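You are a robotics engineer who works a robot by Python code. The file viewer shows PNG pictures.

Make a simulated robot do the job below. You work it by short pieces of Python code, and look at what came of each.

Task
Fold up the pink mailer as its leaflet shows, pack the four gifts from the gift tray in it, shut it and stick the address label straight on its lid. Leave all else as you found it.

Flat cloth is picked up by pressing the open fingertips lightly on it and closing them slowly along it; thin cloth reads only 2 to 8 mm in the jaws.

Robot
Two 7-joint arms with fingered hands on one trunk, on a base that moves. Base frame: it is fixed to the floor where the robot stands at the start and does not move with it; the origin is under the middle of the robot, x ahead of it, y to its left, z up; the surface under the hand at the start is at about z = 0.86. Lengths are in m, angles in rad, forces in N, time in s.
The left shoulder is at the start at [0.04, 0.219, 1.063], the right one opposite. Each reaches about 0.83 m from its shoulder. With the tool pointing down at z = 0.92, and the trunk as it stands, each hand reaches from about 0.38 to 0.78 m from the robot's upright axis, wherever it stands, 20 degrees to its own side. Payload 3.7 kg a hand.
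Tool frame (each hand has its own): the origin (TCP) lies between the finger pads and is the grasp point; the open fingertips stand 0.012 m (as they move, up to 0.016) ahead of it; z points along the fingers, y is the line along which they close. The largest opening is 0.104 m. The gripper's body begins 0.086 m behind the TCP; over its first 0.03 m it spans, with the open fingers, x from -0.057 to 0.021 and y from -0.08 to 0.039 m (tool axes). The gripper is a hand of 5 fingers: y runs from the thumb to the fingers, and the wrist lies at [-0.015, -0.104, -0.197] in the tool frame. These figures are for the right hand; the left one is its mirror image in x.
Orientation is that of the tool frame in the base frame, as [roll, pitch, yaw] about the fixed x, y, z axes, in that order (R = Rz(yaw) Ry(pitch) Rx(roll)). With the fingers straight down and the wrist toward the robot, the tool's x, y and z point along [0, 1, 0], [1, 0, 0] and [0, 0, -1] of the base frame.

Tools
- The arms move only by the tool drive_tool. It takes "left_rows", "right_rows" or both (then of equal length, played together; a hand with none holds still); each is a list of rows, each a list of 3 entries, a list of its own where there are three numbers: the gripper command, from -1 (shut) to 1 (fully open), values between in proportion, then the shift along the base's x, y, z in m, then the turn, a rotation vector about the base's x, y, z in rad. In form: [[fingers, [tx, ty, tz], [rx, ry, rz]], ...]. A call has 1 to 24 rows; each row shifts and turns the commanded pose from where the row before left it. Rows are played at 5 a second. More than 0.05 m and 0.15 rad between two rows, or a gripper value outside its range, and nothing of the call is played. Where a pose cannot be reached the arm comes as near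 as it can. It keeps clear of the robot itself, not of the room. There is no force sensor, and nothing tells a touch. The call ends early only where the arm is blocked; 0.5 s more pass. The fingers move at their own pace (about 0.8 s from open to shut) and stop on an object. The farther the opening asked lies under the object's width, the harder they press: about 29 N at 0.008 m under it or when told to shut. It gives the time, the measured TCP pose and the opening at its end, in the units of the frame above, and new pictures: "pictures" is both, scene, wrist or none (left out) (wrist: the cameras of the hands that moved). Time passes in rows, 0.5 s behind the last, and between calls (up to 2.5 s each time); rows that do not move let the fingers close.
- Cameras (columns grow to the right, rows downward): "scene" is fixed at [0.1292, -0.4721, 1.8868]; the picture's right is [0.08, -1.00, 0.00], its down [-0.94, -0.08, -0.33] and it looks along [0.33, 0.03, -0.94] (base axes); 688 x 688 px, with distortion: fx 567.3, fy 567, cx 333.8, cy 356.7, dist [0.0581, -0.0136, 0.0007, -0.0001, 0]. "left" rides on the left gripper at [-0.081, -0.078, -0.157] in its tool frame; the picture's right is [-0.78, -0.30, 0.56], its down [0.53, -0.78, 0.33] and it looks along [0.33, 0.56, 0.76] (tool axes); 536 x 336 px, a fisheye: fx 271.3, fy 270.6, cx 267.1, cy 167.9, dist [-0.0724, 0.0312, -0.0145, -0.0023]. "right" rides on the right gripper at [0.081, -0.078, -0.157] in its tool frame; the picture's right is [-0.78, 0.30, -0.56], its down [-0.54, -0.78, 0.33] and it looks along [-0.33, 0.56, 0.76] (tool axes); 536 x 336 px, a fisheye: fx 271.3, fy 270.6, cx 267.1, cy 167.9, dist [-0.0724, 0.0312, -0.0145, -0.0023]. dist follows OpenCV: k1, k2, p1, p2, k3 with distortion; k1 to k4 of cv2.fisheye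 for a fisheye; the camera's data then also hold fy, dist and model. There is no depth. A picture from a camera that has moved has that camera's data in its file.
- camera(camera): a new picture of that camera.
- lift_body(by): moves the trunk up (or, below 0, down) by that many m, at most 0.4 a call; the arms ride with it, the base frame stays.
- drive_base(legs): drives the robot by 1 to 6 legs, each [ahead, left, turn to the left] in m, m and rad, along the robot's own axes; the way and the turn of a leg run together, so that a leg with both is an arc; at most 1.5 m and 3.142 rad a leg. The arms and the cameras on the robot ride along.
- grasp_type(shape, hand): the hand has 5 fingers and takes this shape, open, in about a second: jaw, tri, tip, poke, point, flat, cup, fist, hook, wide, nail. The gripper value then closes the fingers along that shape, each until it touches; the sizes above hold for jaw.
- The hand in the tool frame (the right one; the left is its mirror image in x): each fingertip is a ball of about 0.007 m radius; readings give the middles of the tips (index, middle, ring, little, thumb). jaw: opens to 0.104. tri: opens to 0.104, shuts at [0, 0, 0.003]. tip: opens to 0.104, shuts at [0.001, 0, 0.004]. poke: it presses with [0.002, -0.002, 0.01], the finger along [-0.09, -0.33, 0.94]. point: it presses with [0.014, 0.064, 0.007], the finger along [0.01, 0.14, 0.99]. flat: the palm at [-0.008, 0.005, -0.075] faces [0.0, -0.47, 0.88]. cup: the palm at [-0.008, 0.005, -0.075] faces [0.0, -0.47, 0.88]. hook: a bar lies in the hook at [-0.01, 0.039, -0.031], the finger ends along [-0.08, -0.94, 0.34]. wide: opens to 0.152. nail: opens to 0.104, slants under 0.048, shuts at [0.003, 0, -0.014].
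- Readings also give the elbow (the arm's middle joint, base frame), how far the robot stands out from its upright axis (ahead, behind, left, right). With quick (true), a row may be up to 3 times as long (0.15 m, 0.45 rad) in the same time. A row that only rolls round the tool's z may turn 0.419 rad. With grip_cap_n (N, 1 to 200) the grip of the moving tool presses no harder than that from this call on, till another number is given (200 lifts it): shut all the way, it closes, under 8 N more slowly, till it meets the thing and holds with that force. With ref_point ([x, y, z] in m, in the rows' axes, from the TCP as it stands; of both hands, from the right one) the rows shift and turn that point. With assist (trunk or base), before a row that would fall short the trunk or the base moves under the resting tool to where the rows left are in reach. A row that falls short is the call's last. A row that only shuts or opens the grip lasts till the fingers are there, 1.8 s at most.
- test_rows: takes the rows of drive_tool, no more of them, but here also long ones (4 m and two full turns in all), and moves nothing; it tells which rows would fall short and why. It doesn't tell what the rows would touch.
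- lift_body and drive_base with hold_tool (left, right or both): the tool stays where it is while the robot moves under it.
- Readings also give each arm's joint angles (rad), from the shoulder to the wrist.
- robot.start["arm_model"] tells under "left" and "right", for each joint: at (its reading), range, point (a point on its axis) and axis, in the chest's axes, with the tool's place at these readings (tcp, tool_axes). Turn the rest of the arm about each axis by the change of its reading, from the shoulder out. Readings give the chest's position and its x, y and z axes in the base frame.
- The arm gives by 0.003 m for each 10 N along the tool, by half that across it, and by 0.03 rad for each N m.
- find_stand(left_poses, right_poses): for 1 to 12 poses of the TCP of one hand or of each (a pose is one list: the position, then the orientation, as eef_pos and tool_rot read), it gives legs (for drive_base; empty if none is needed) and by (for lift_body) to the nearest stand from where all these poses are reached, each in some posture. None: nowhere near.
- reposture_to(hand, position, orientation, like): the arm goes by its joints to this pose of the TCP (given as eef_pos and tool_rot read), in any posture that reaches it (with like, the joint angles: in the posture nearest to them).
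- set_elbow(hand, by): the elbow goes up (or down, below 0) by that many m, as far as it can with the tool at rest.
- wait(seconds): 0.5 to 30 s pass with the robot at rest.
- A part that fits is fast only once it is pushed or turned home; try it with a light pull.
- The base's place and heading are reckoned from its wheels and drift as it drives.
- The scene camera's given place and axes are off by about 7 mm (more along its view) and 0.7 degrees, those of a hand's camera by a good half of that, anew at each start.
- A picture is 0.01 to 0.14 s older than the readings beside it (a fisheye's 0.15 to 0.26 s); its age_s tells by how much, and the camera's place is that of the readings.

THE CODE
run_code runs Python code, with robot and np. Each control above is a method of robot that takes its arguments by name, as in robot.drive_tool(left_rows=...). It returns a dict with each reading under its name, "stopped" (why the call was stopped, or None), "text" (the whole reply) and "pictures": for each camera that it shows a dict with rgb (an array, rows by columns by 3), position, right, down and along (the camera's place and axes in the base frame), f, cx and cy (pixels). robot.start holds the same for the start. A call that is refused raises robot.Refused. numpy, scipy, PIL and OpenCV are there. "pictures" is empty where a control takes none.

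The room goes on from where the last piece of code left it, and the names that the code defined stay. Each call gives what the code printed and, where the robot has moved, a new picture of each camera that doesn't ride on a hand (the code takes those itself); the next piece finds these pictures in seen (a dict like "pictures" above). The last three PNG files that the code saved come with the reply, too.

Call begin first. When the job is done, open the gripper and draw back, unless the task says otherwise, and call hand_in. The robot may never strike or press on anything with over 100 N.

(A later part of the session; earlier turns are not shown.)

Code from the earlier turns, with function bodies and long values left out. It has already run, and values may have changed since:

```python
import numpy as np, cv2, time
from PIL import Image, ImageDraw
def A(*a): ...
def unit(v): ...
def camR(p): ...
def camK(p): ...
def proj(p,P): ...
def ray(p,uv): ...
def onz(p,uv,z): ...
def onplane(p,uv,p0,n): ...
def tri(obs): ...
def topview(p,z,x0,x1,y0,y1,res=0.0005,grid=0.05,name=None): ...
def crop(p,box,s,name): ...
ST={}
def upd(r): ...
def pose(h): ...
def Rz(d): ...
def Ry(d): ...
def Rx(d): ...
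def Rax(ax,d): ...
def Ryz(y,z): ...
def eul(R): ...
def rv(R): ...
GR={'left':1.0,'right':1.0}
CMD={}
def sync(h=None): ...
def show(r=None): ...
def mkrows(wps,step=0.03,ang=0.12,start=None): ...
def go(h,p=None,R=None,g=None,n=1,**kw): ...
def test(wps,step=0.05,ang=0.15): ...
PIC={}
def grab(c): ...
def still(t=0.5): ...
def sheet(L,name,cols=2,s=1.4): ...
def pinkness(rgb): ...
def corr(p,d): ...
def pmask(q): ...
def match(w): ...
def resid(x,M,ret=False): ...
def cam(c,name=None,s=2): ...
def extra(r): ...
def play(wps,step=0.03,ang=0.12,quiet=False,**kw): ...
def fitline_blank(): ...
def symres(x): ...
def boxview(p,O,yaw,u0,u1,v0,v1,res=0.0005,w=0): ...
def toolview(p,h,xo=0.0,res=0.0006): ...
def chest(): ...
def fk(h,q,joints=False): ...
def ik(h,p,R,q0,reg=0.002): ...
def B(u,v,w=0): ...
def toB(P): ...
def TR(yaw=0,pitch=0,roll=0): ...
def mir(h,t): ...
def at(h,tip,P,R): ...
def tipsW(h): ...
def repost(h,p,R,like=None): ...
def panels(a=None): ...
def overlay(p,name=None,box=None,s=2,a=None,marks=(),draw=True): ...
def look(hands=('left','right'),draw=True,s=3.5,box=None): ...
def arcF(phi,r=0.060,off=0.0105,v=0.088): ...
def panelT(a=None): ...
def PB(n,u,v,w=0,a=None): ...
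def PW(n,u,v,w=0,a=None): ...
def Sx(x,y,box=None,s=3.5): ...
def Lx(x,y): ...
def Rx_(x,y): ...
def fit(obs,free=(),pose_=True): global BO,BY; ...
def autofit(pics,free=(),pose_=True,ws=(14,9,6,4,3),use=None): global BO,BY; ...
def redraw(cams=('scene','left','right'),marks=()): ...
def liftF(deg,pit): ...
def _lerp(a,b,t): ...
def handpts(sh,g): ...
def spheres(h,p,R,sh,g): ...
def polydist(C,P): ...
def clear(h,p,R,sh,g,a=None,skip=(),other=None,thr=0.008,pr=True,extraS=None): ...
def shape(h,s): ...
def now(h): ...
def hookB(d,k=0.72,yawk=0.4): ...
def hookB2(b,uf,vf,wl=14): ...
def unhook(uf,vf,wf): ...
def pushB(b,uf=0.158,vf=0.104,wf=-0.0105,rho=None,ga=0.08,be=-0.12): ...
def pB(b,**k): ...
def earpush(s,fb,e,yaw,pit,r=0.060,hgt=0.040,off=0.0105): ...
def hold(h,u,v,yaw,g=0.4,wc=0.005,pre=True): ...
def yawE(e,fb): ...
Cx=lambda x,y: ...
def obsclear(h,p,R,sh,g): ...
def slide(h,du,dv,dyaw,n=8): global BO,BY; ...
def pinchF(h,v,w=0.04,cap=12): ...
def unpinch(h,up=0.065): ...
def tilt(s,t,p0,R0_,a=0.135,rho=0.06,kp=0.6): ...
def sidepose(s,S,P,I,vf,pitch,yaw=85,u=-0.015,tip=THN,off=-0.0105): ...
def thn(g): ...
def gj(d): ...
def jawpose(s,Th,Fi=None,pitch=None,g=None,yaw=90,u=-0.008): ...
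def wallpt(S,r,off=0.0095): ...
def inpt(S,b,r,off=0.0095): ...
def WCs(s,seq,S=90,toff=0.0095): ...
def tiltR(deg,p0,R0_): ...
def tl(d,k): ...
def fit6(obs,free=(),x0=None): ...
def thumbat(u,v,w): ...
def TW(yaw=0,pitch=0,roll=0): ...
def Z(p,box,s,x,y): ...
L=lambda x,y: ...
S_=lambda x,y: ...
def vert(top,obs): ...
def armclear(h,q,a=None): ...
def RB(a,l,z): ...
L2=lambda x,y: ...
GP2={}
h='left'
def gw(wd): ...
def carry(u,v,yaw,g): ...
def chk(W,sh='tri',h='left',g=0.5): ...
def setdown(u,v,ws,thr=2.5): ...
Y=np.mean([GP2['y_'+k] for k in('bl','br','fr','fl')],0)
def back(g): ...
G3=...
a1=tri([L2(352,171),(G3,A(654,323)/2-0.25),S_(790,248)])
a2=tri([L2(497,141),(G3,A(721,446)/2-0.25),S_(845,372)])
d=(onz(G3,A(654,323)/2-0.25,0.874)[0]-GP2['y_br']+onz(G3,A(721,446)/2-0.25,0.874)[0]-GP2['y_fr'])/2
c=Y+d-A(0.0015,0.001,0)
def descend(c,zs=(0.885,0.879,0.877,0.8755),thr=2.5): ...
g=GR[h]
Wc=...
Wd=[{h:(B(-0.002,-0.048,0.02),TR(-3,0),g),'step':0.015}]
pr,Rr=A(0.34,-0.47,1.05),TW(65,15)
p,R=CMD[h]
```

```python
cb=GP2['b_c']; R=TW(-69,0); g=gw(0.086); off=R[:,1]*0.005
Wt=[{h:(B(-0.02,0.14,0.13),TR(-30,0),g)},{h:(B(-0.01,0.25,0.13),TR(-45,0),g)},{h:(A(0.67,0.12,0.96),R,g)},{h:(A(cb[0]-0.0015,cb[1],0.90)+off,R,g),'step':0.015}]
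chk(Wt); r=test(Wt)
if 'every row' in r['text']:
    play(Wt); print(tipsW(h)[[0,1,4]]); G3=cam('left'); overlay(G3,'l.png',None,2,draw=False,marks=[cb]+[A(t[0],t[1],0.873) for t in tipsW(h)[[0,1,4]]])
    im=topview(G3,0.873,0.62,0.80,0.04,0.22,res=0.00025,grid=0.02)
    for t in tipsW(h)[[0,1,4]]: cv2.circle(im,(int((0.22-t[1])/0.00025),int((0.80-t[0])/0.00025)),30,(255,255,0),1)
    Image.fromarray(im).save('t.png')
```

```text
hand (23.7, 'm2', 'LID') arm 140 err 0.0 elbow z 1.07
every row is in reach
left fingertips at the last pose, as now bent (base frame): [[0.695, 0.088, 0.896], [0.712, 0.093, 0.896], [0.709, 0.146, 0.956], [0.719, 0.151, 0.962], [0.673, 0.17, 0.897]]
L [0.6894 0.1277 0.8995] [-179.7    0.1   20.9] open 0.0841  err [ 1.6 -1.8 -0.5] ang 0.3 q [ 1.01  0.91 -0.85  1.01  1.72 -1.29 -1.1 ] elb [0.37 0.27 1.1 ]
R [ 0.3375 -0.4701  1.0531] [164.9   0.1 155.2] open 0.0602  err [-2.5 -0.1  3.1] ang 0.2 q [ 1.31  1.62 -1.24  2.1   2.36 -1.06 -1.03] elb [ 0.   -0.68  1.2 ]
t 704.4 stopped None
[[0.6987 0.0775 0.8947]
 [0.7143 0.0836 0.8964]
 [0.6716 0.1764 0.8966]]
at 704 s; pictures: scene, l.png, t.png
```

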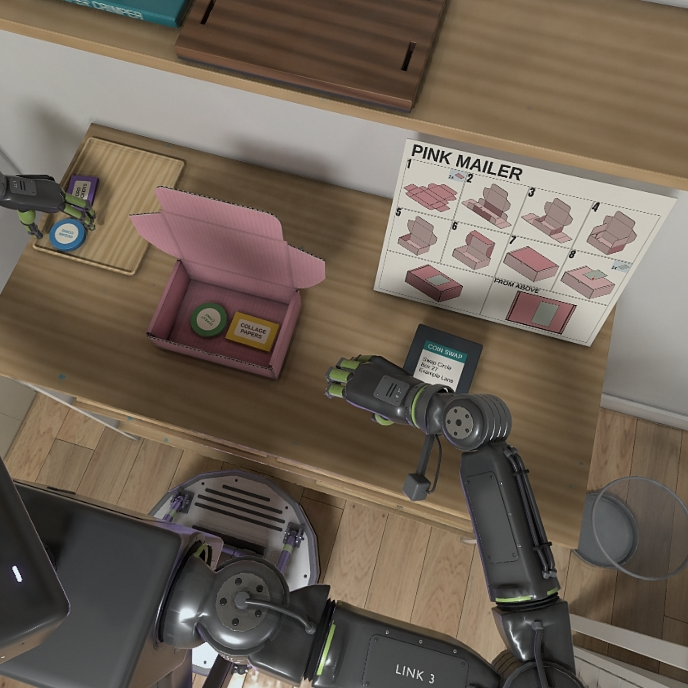

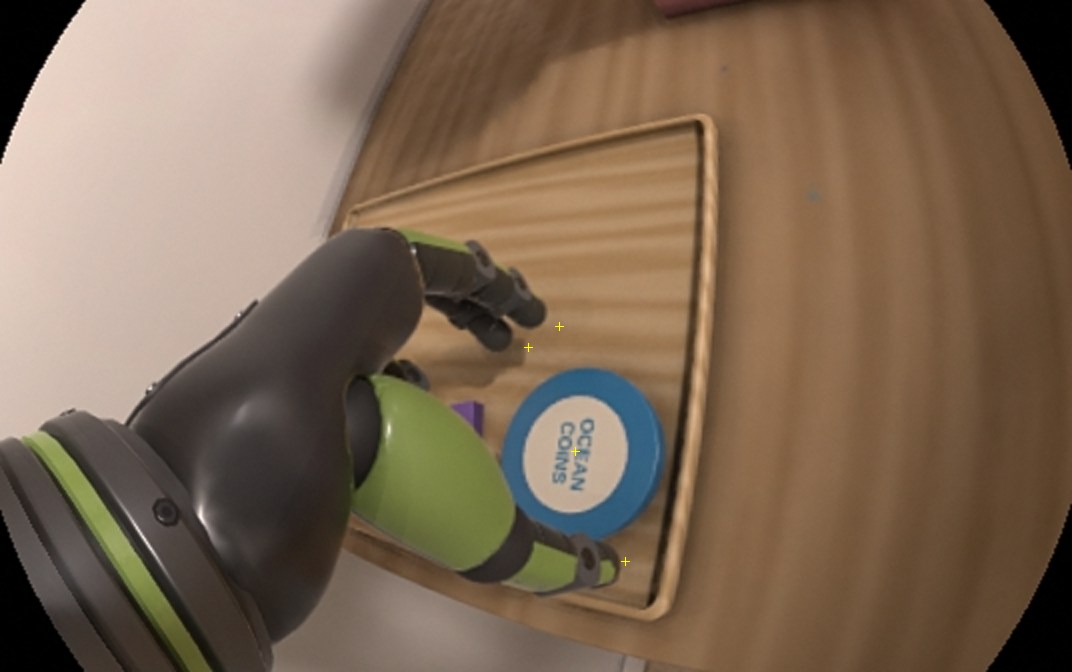

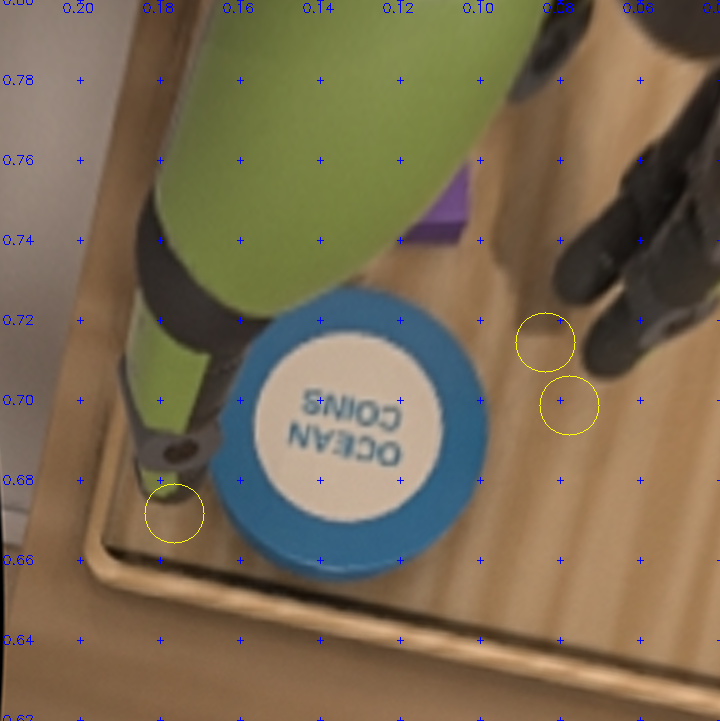

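```python
c=CMD[h][0]+A(-0.0005,0.0015,0)
descend(c,(0.888,0.882,0.879,0.877))
p,R=CMD[h]
go(h,p-R[:,1]*0.002,g=gw(0.055),n=6,grip_cap_n=12); still(0.5); print(tipsW(h)[[0,1,4]],ST['left_opening'])
p,R=CMD[h]
go(h,p+A(0,0,0.02),step=0.005,quiet=True); print(ST['left_opening'])
overlay(cam('left'),'l.png',None,2,draw=False);
gc=toB(tri([(PIC['scene'],A(0,0))]*0+[(cam('scene'),A(208.2,319.2)),(PIC['scene'],A(208.2,319.2))])[0]) if False else toB(onz(cam('scene'),A(208.3,318.8),0.8608+0.016)[0]); print(gc)
```

```text
0.888 [0.7 0.  1.5] [0.8847 0.8864 0.8866]
0.882 [-0.6 -1.1  0.9] [0.8781 0.8798 0.88  ]
0.879 [-0.  -0.5  1.2] [0.8754 0.8771 0.8773]
0.877 [ 1.2 -0.7  0. ] [0.8722 0.8739 0.8741]
L [0.6877 0.1323 0.8772] [-179.9    0.1   21. ] open 0.0637  err [ 1.1 -0.5  0.2] ang 0.2 q [ 0.98  0.9  -0.84  0.98  1.72 -1.26 -1.15] elb [0.37 0.26 1.09]
R [ 0.3374 -0.4701  1.0531] [164.9   0.1 155.2] open 0.0602  err [-2.6 -0.1  3.1] ang 0.2 q [ 1.31  1.62 -1.24  2.1   2.36 -1.06 -1.03] elb [ 0.   -0.68  1.2 ]
t 708.9 stopped None
[[0.6935 0.0929 0.8733]
 [0.711  0.098  0.8725]
 [0.6747 0.1672 0.8742]] 0.0637
0.0636
[-0.0004  0.0402  0.016 ]
at 711 s; pictures: scene, l.png
```

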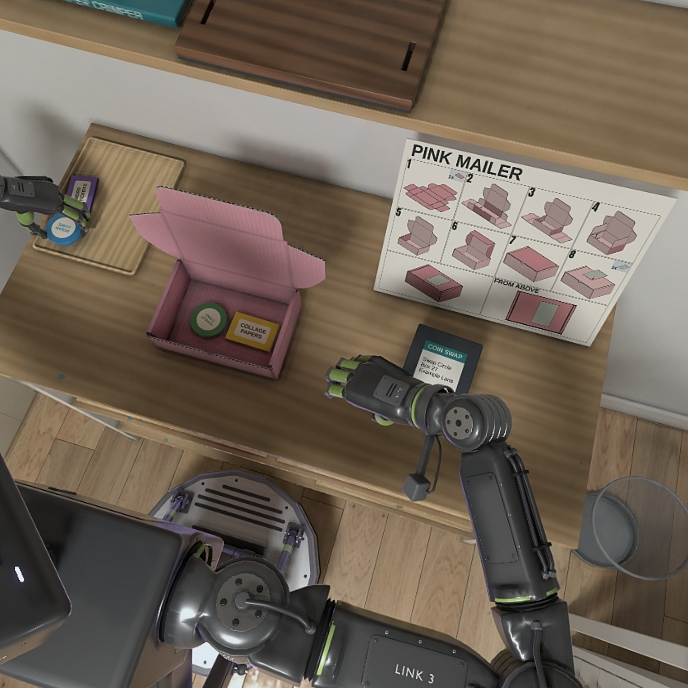

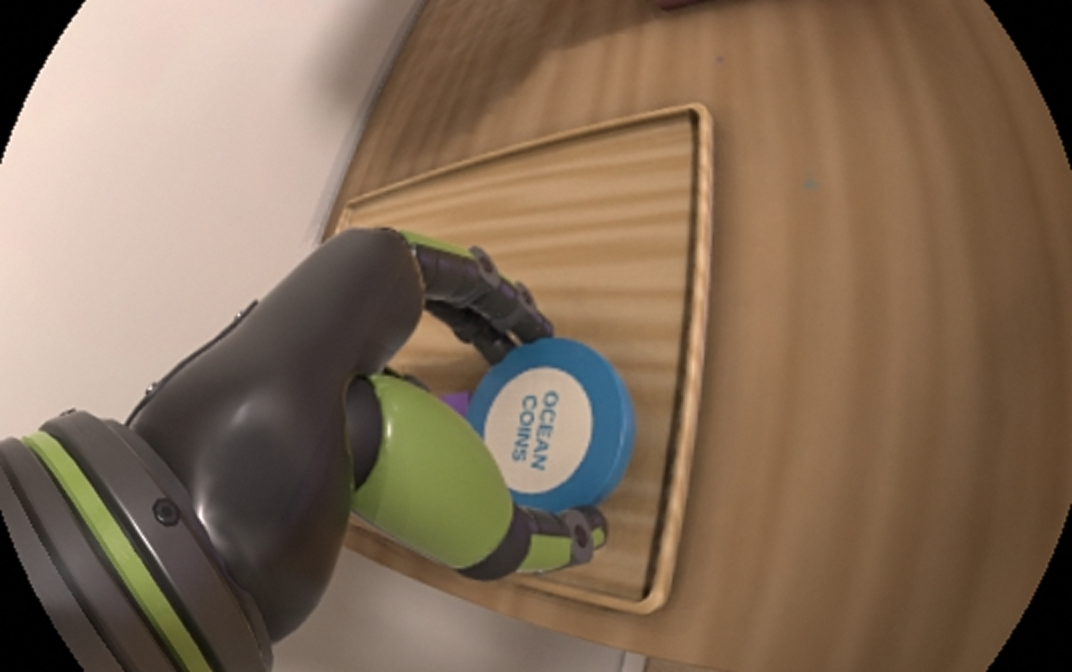

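```python
g=GR[h]; p,R=CMD[h]
Wc=[{h:(p+A(-0.01,0,0.08),R,g)}]+carry(-0.003,0.04,-25,g)[1:]
Wd=[{h:(B(-0.003,0.04,0.042),TR(-25,0),g),'step':0.015}]
chk(Wc+Wd); r=test(Wc+Wd)
if 'every row' in r['text']:
    play(Wc,step=0.025,quiet=True); print(ST['left_opening']); play(Wd,quiet=True)
    setdown(-0.003,0.0395,(0.035,0.032,0.030,0.029),thr=1.5)
    overlay(cam('left'),'l0.png',None,2,draw=False)
    go(h,g=gw(0.080),n=5,quiet=True)
    p,R=CMD[h]; go(h,p+A(0,0,0.02),step=0.007,quiet=True); go(h,p+A(0,0,0.09),step=0.02)
    look(('left',),draw=False)
```

```text
hand (18.4, 'm2', 'B') arm 108 err 0.0 elbow z 1.05
every row is in reach
left fingertips at the last pose, as now bent (base frame): [[0.553, -0.206, 0.899], [0.564, -0.192, 0.899], [0.537, -0.153, 0.969], [0.543, -0.142, 0.973], [0.496, -0.153, 0.9]]
0.0636
0.035 [-0.0044  0.0417  0.0342] [-0.9  2.5 -0.8]
0.032 [-0.004   0.0401  0.0318] [-0.8  0.8 -0.2]
0.03 [-0.0035  0.0405  0.0288] [-0.3  1.1 -1.2]
0.029 [-0.0031  0.0382  0.0284] [-0.3 -1.2 -0.6]
L [ 0.5253 -0.1767  0.9783] [179.9  -0.1  53.8] open 0.0813  err [-0.1 -0.4 -1.5] ang 0.2 q [ 1.13  0.61 -1.11  2.08  0.84 -1.49  0.85] elb [0.42 0.17 1.08]
R [ 0.3392 -0.4712  1.0516] [164.8   0.  155.1] open 0.0602  err [-0.8 -1.2  1.6] ang 0.2 q [ 1.32  1.62 -1.24  2.1   2.36 -1.06 -1.02] elb [ 0.   -0.68  1.2 ]
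t 723.9 stopped None
at 724 s; pictures: scene, l0.png, s.png, l.png
```

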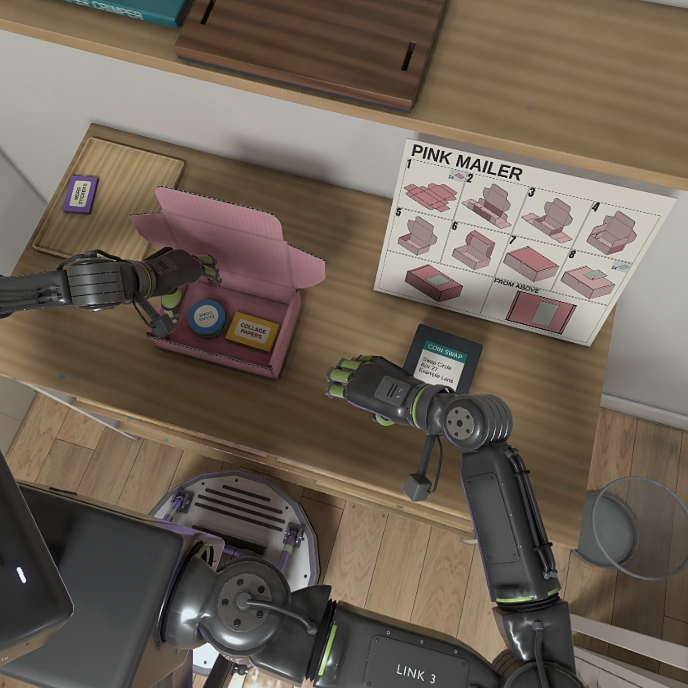

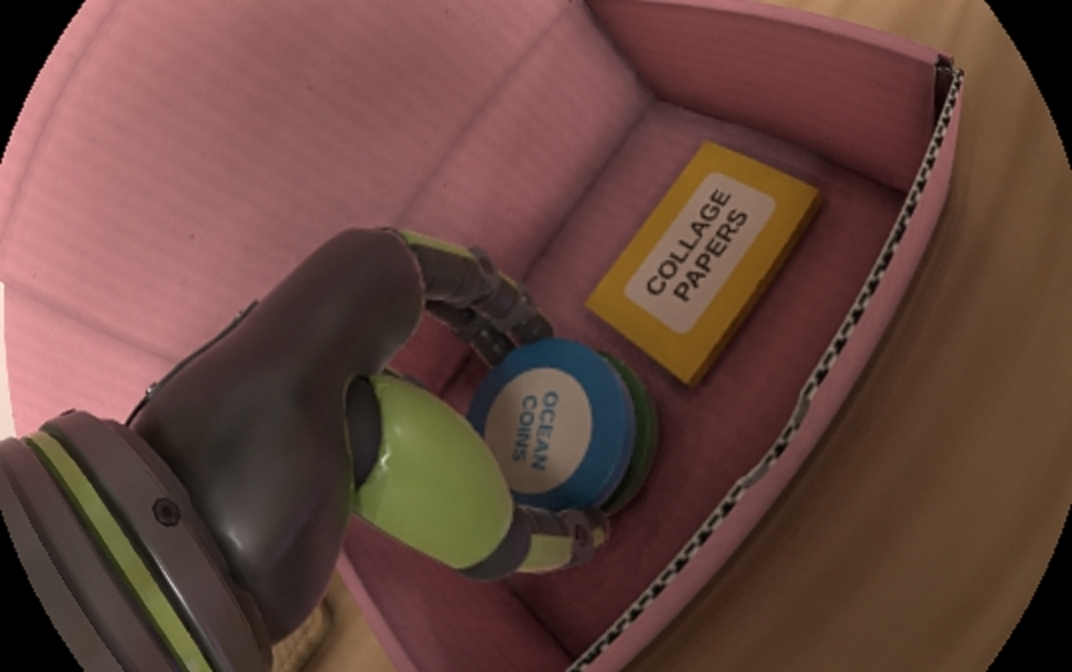

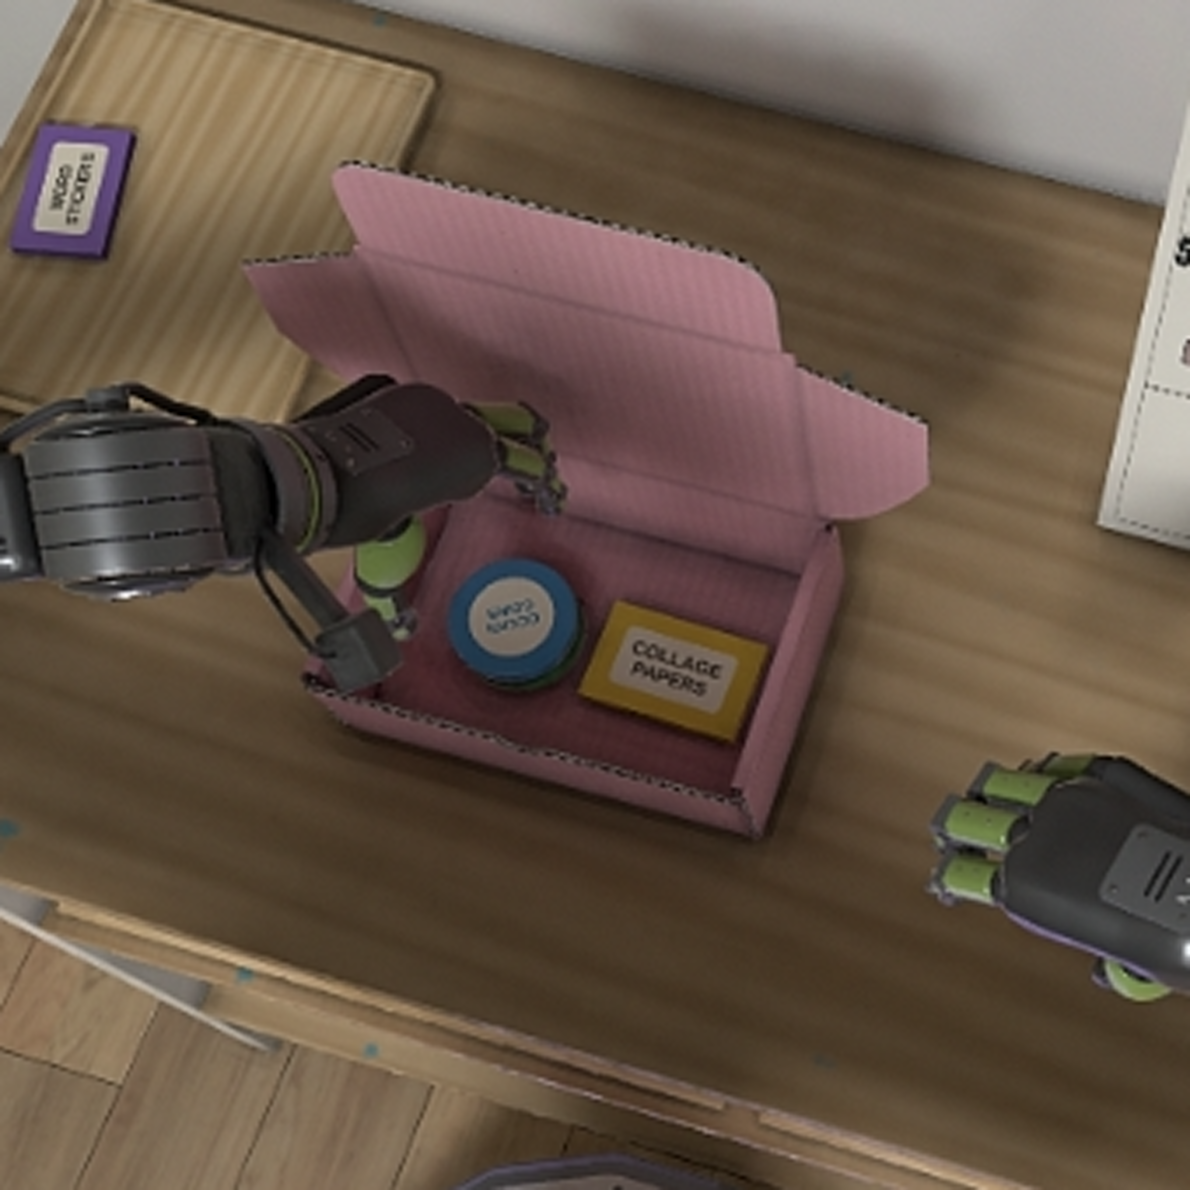

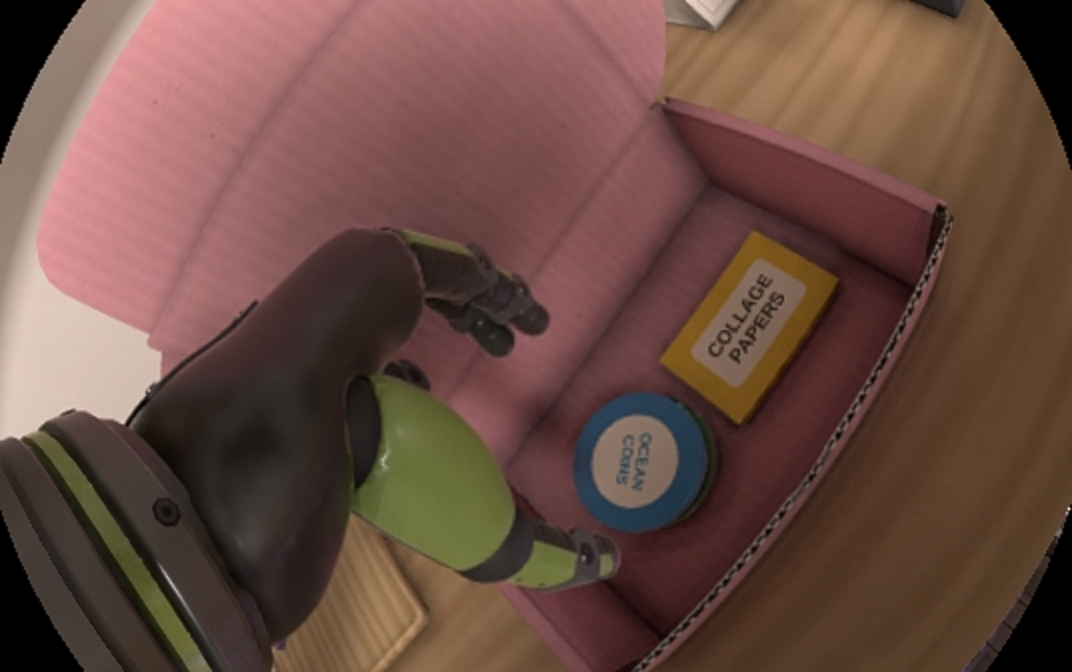

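```python
Pp=np.mean([GP2['p_'+k] for k in('bl','br','fr','fl')],0); print(Pp)
R=TW(1,0); g=1
Wt=back(0.6)+[{h:(A(0.76,0.125,0.95),R,g)},{h:(A(Pp[0],Pp[1],0.90),R,g),'step':0.015}]
chk(Wt); r=test(Wt)
if 'every row' in r['text']:
    play(Wt); print(tipsW(h)[[0,1,4]]); G3=cam('left'); overlay(G3,'l.png',None,2,draw=False,marks=[GP2['p_'+k] for k in('bl','br','fr','fl')]+[A(t[0],t[1],0.873) for t in tipsW(h)[[0,1,4]]])
    im=topview(G3,0.874,0.70,0.88,0.04,0.22,res=0.00025,grid=0.02)
    for t in tipsW(h)[[0,1,4]]: cv2.circle(im,(int((0.22-t[1])/0.00025),int((0.88-t[0])/0.00025)),30,(255,255,0),1)
    Image.fromarray(im).save('t.png')
```

```text
[0.785  0.1289 0.8742]
hand (28.6, 'm2', 'LID') arm 138 err 0.0 elbow z 1.09
every row is in reach
left fingertips at the last pose, as now bent (base frame): [[0.831, 0.122, 0.896], [0.832, 0.14, 0.896], [0.778, 0.155, 0.956], [0.776, 0.167, 0.961], [0.737, 0.129, 0.897]]
L [0.7854 0.1293 0.899 ] [179.9   0.1  90.6] open 0.098  err [ 0.4  0.4 -1. ] ang 0.4 q [ 1.09  0.79 -0.98  1.06  0.9  -1.01  0.45] elb [0.4  0.23 1.09]
R [ 0.3388 -0.4703  1.0521] [164.8   0.  155.1] open 0.0602  err [-1.2 -0.3  2.1] ang 0.2 q [ 1.31  1.62 -1.24  2.1   2.36 -1.06 -1.03] elb [ 0.   -0.68  1.2 ]
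t 729.2 stopped None
[[0.8399 0.1209 0.8947]
 [0.844  0.1386 0.8947]
 [0.7255 0.1289 0.8971]]
at 730 s; pictures: scene, l.png, t.png
```

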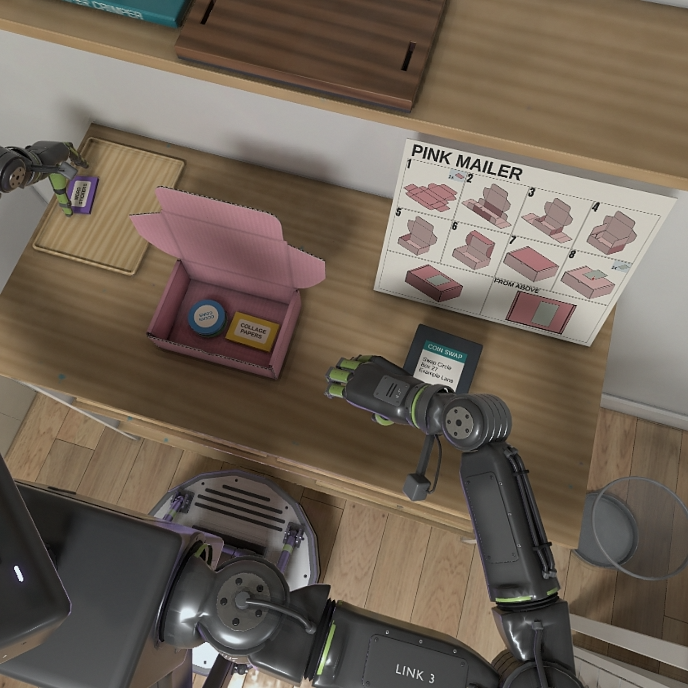

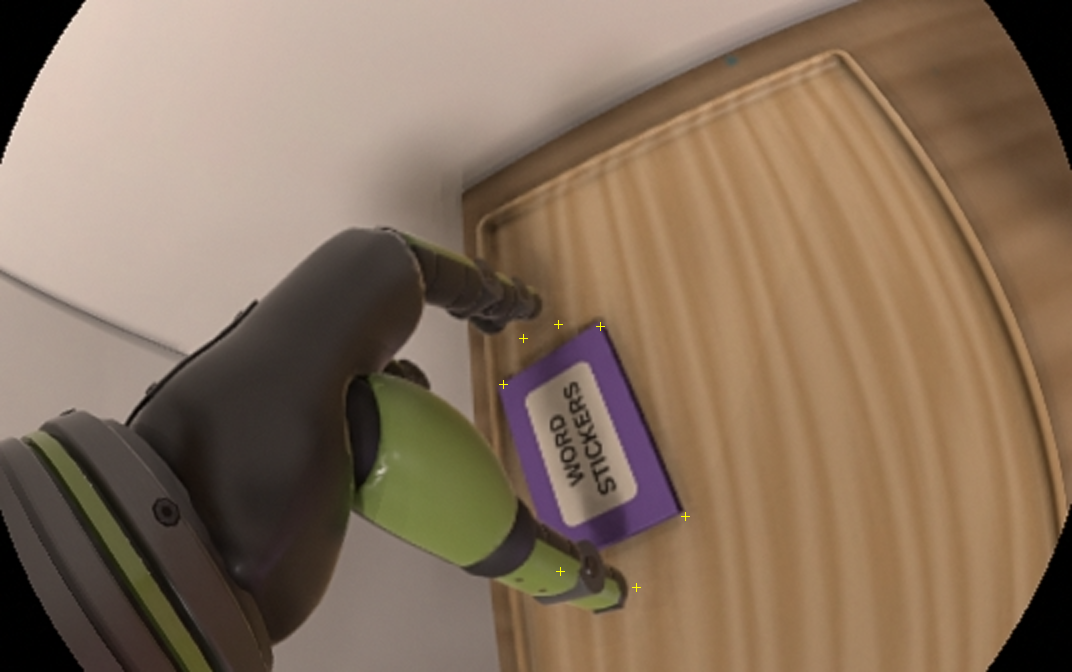

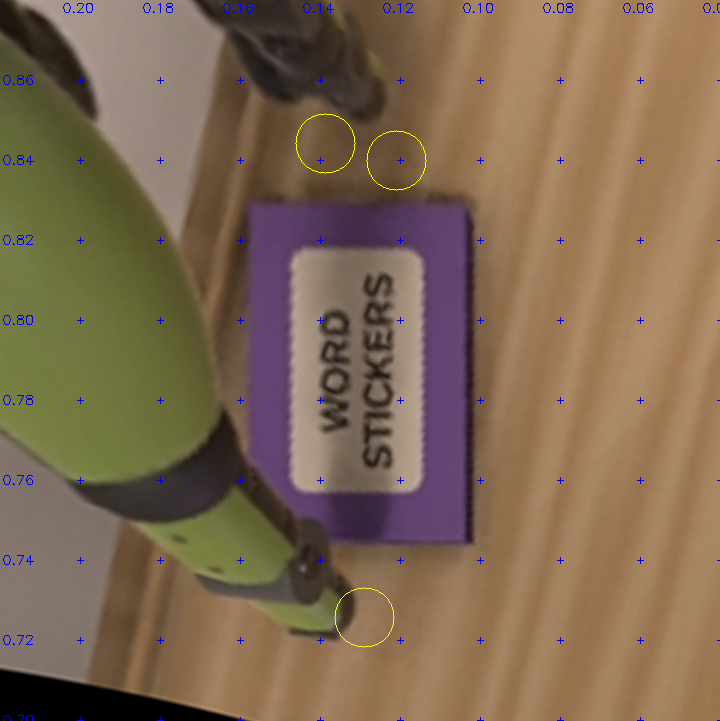

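```python
c=CMD[h][0]+A(0.0025,0.001,0)
descend(c,(0.886,0.880,0.877,0.876))
go(h,g=gw(0.073),n=6,grip_cap_n=10); still(0.5); print(tipsW(h)[[0,1,4]],ST['left_opening'])
p,R=CMD[h]
go(h,p+A(0,-0.001,0.016),step=0.004,quiet=True); print(ST['left_opening'])
overlay(cam('left'),'l.png',None,2,draw=False);
g=GR[h]
Wc=[{h:(p+A(-0.02,0,0.07),R,g)},{h:(A(0.66,0.11,0.98),TW(-25,0),g)}]+carry(-0.002,-0.05,-12,g)[1:]
Wd=[{h:(B(-0.002,-0.05,0.034),TR(-12,0),g),'step':0.015}]
chk(Wc+Wd,g=0.8); r=test(Wc+Wd)
```

```text
0.886 [ 0.9  1.  -0.1] [0.8816 0.8816 0.884 ]
0.88 [ 0.8  0.5 -0.7] [0.8752 0.8751 0.8772]
0.877 [-0.6  0.1  0.2] [0.8731 0.8731 0.8751]
0.876 [ 0.9  0.1 -0.1] [0.8717 0.873  0.8749]
L [0.7889 0.1298 0.8769] [179.7   0.1  90.8] open 0.0919  err [ 1.4 -0.1  0.9] ang 0.4 q [ 1.06  0.77 -0.98  1.01  0.89 -0.95  0.44] elb [0.4  0.22 1.08]
R [ 0.3387 -0.4705  1.052 ] [164.8   0.  155.1] open 0.0602  err [-1.3 -0.5  2. ] ang 0.2 q [ 1.31  1.62 -1.24  2.1   2.36 -1.06 -1.03] elb [ 0.   -0.68  1.2 ]
t 737.6 stopped None
[[0.8377 0.1222 0.8707]
 [0.8393 0.1396 0.8728]
 [0.7427 0.1293 0.8727]] 0.0919
0.0919
hand (9.8, 'm2', 'B') arm 86 err 0.0 elbow z 1.04
every row is in reach
left fingertips at the last pose, as now bent (base frame): [[0.55, -0.29, 0.889], [0.559, -0.275, 0.891], [0.515, -0.239, 0.961], [0.519, -0.227, 0.965], [0.465, -0.245, 0.891]]
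at 740 s; pictures: scene, l.png
```

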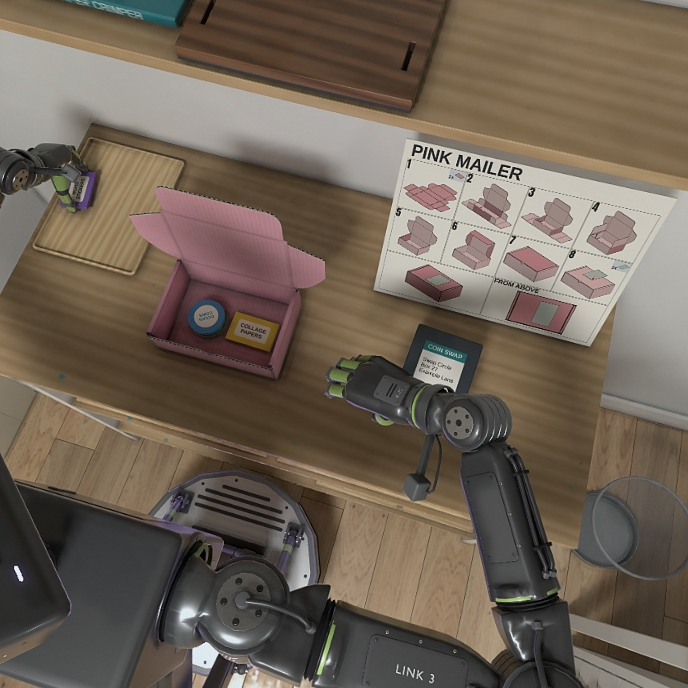

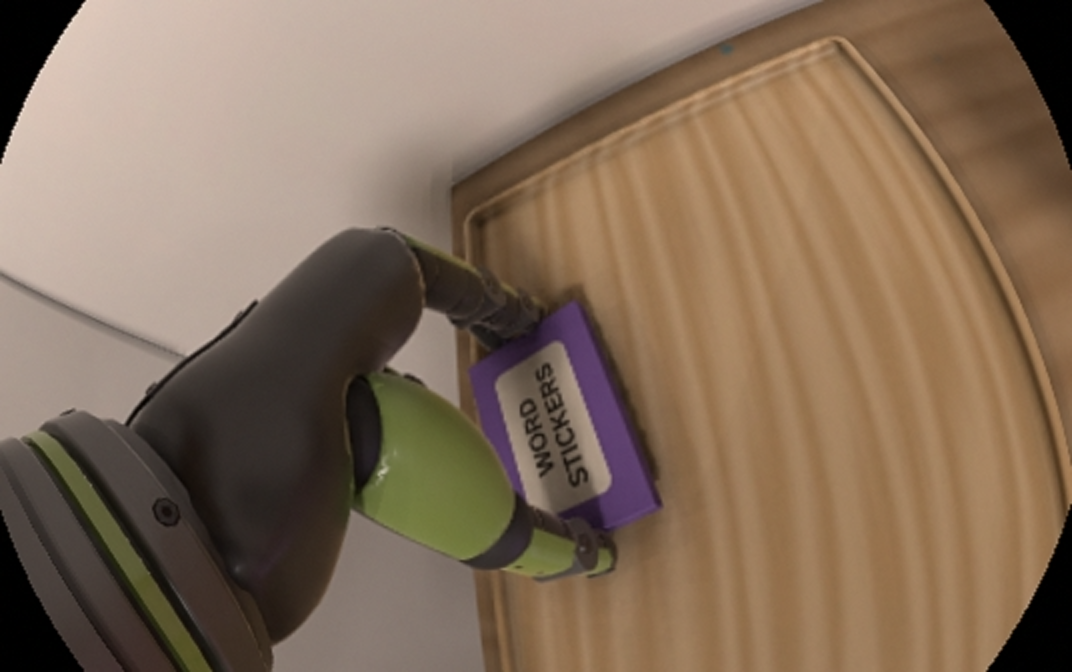

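```python
Wc=[{h:(p+A(-0.02,0,0.07),R,g)},{h:(A(0.66,0.11,0.98),TW(-25,0),g)}]+carry(-0.004,-0.046,-25,g)[1:]
Wd=[{h:(B(-0.004,-0.046,0.036),TR(-25,0),g),'step':0.015}]
chk(Wc+Wd,g=1.0); r=test(Wc+Wd)
if 'every row' in r['text']:
    play(Wc,step=0.022,quiet=True); print(ST['left_opening']); play(Wd,quiet=True)
    setdown(-0.004,-0.046,(0.030,0.027,0.025,0.024),thr=1.2)
    overlay(cam('left'),'l0.png',None,2,draw=False)
    go(h,g=0.95,n=5,quiet=True); still(0.5)
    p,R=CMD[h]; go(h,p+A(0,0,0.02),step=0.005,quiet=True); go(h,p+A(0,0,0.10),step=0.02)
    look(('left',),draw=False)
```

```text
hand (10.5, 'm2', 'B') arm 89 err 0.0 elbow z 1.04
every row is in reach
left fingertips at the last pose, as now bent (base frame): [[0.542, -0.294, 0.891], [0.554, -0.282, 0.893], [0.519, -0.236, 0.963], [0.525, -0.226, 0.967], [0.47, -0.231, 0.893]]
0.0886
0.03 [-0.0044 -0.0457  0.0283] [-0.3  0.4 -1.7]
0.027 [-0.0022 -0.045   0.026 ] [ 2.   0.6 -1. ]
0.025 [-0.0032 -0.0456  0.0243] [ 0.9  0.2 -0.7]
0.024 [-0.0033 -0.0459  0.024 ] [0.7 0.  0. ]
L [ 0.5086 -0.2605  0.984 ] [179.8  -0.1  53.6] open 0.1018  err [ 0.9 -0.6 -0.8] ang 0.3 q [ 1.19  0.34 -1.18  1.94  0.76 -1.57  0.95] elb [0.44 0.09 1.08]
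R [ 0.3402 -0.4707  1.0513] [164.8   0.  155.1] open 0.0602  err [ 0.2 -0.7  1.3] ang 0.2 q [ 1.32  1.61 -1.23  2.1   2.36 -1.07 -1.02] elb [ 0.   -0.68  1.2 ]
t 755.7 stopped None
at 756 s; pictures: scene, l0.png, s.png, l.png
```

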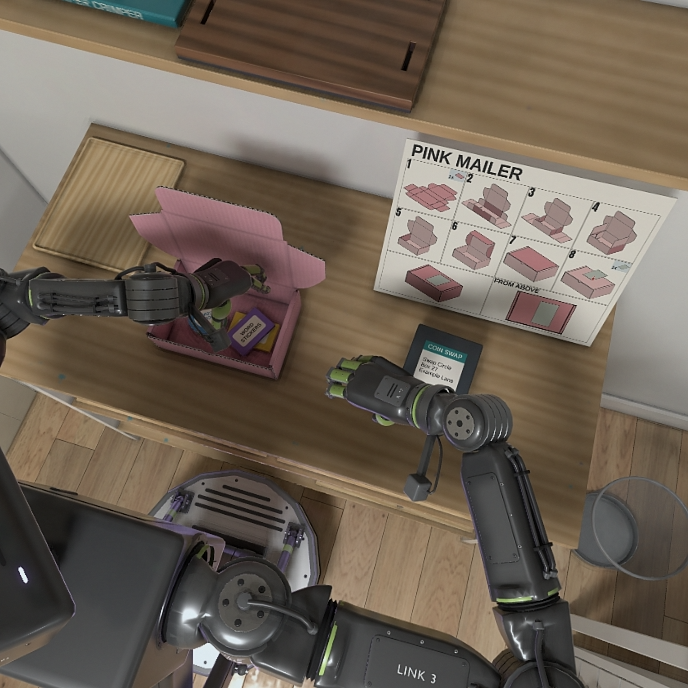

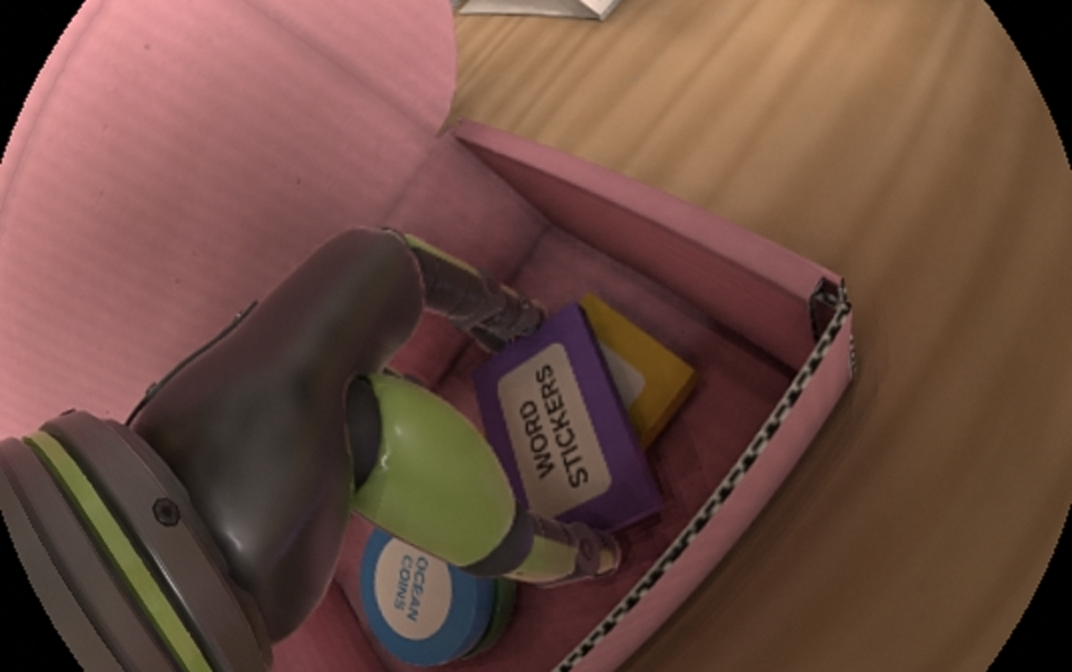

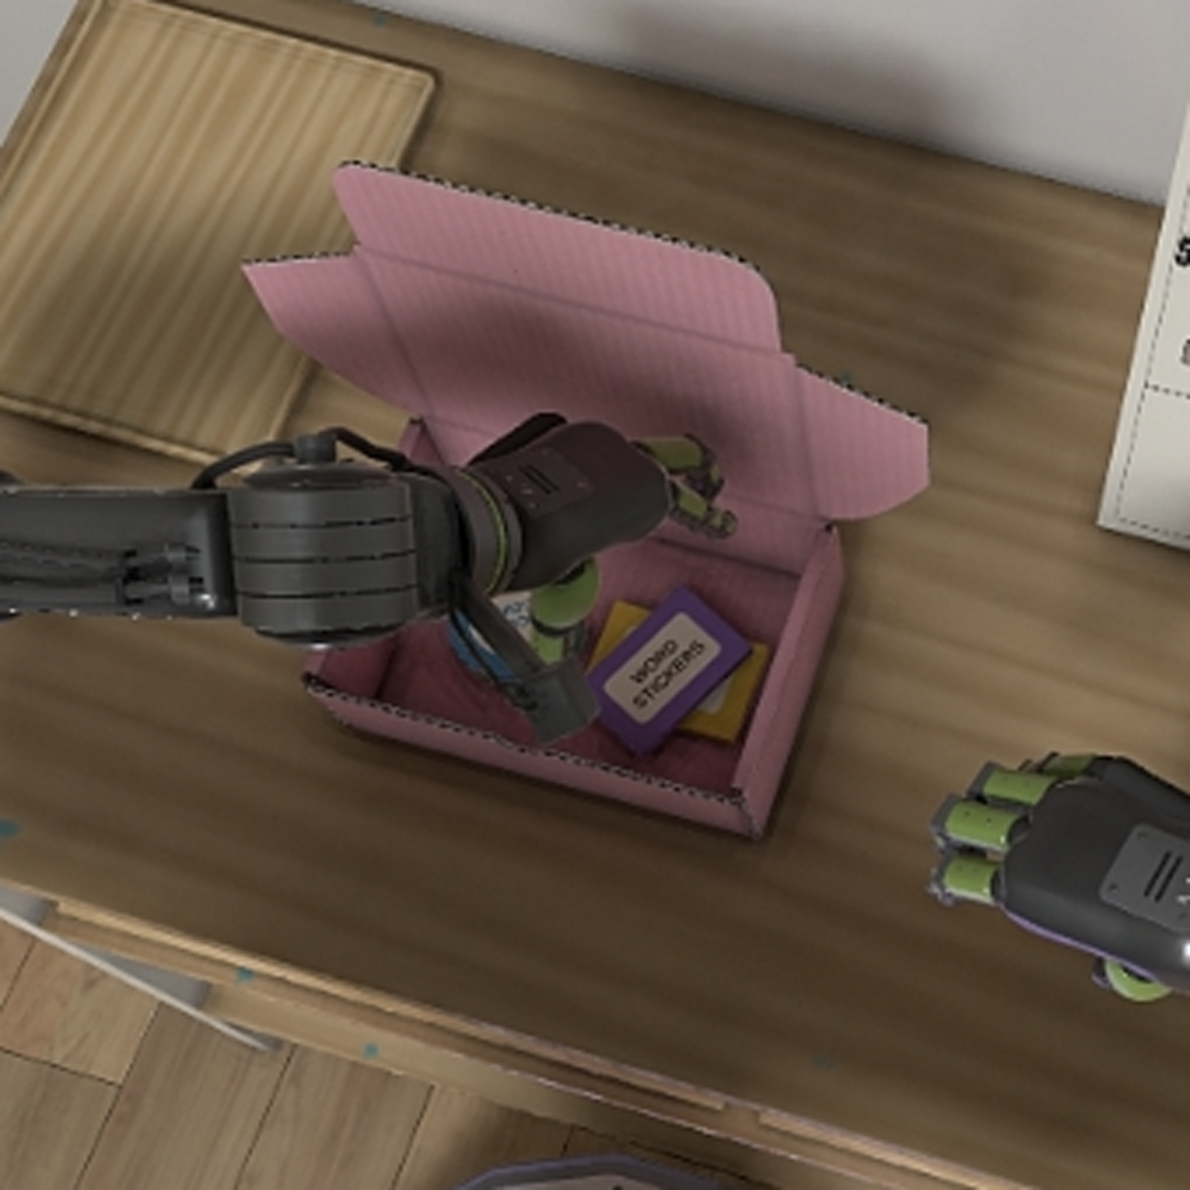

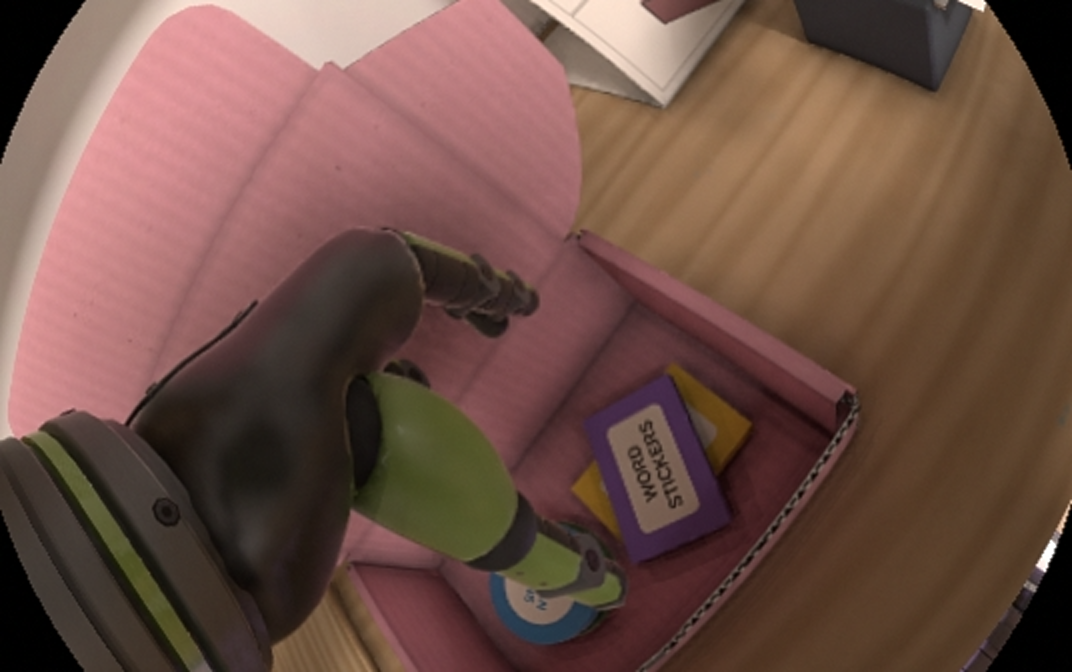

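```python
play([{'left':(B(-0.03,0.10,0.15),TR(-25,0),0.5)},{'left':(B(-0.03,0.22,0.2),TR(-15,0,-25),0.2)}],quiet=True)
autofit([cam('scene'),cam('left'),cam('right')],['B','LID','T','F','WL','WR'],pose_=True,ws=(6,4,3))
def wingpinch(s,W,psi,roll=50,sf=0.25,d=0.051,a=None,out=0):
    n='L' if s>0 else 'R'; aa=dict(a or {}); aa['W'+n]=W
    C=PB('W'+n,sf,s*(0.1075+d),-0.0015,aa); R=TR(s*psi,0,-s*roll)
    return B(*C)-R[:,2]*(0.003+out),R
qs={k:ST[k+'_joint angles'] for k in('left','right')}
for W,psi in((3,0),(20,20),(40,35),(60,50),(85,68)):
    P={'left':wingpinch(1,W,psi),'right':wingpinch(-1,W,psi)}
    for k,o in(('left','right'),('right','left')):
        q,e,ea,elb=ik(k,*P[k],qs[k]); qs[k]=q
        print(W,k,np.round(q,2),round(e,3),round(ea,3),np.round(elb,2),armclear(k,q,{'WL':W,'WR':W}),[x for x in clear(k,*P[k],'tri',-0.93,{'WL':W,'WR':W},skip=('t3','i3','m3'),other=(o,)+P[o]+('tri',-0.93),thr=0.03,pr=False)][:4])
print(tri([(PIC['scene'],A(406,139)),(PIC['scene'],A(406,139))])[0] if False else '')
redraw()
```

```text
BO [ 0.521  -0.2163  0.8608] BY -11.23 {'B': 86.3, 'LID': -1.0, 'T': 3.7, 'F': 86.5, 'WL': 10.9, 'WR': 3.7} n 1022 med 0.39
3 left [ 0.86  0.96 -0.73  1.74  1.49 -0.85  0.8 ] 0.0 0.0 [0.35 0.28 1.08] (151, 0.425) [(0.6, 't2', 'WL'), (7.6, 'i2', 'WL'), (14.2, 'm2', 'WL'), (17.8, 'i1', 'WL')]
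3 right [ 1.3   1.03 -1.35  1.76  1.58 -0.56  0.94] 0.0 0.0 [ 0.18 -0.65  1.15] (151, 0.42) [(0.6, 't2', 'WR'), (7.6, 'i2', 'WR'), (14.2, 'm2', 'WR'), (17.8, 'i1', 'WR')]
20 left [ 0.67  0.94 -0.57  2.05  0.86 -0.98  1.49] 0.0 0.0 [0.33 0.29 1.05] (151, 0.352) [(1.3, 't2', 'WL'), (7.5, 'i2', 'WL'), (13.5, 'm2', 'WL'), (17.4, 'i1', 'WL')]
20 right [ 1.09  1.04 -1.13  2.06  0.77 -0.82  1.82] 0.0 0.0 [ 0.16 -0.65  1.12] (151, 0.349) [(1.3, 't2', 'WR'), (7.5, 'i2', 'WR'), (13.5, 'm2', 'WR'), (17.4, 'i1', 'WR')]
40 left [ 0.63  0.83 -0.57  2.23  0.49 -1.29  1.84] 0.0 0.0 [0.33 0.26 1.02] (151, 0.305) [(0.0, 't2', 'WL'), (8.0, 'i2', 'WL'), (14.7, 'm2', 'WL'), (18.7, 'i1', 'WL')]
40 right [ 1.05  0.94 -1.11  2.22  0.46 -1.21  2.18] 0.0 0.0 [ 0.18 -0.64  1.1 ] (151, 0.307) [(0.0, 't2', 'WR'), (8.0, 'i2', 'WR'), (14.7, 'm2', 'WR'), (18.7, 'i1', 'WR')]
60 left [ 0.67  0.65 -0.68  2.31  0.18 -1.67  2.04] 0.0 0.0 [0.35 0.21 1.  ] (151, 0.283) [(-1.1, 't2', 'WL'), (8.4, 'i2', 'WL'), (15.7, 'm2', 'WL'), (20.1, 'i1', 'WL')]
60 right [ 1.06  0.74 -1.15  2.28  0.29 -1.65  2.4 ] 0.0 0.0 [ 0.23 -0.6   1.08] (151, 0.292) [(-1.1, 't2', 'WR'), (8.4, 'i2', 'WR'), (15.7, 'm2', 'WR'), (20.1, 'i1', 'WR')]
85 left [ 0.58  0.21 -0.66  2.24 -0.39 -1.99  1.88] 0.0 0.0 [0.34 0.08 0.94] (112, 0.302) [(-2.6, 't2', 'WL'), (8.8, 'i2', 'WL'), (16.9, 'm2', 'WL'), (21.8, 't1', 'WL')]
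85 right [ 1.46  0.5  -1.6   2.18  0.48 -1.99  2.96] 0.0 0.0 [ 0.31 -0.55  1.16] (146, 0.317) [(-2.6, 't2', 'WR'), (8.8, 'i2', 'WR'), (16.9, 'm2', 'WR'), (21.8, 't1', 'WR')]
at 759 s; pictures: scene, s.png, l.png, r.png
```

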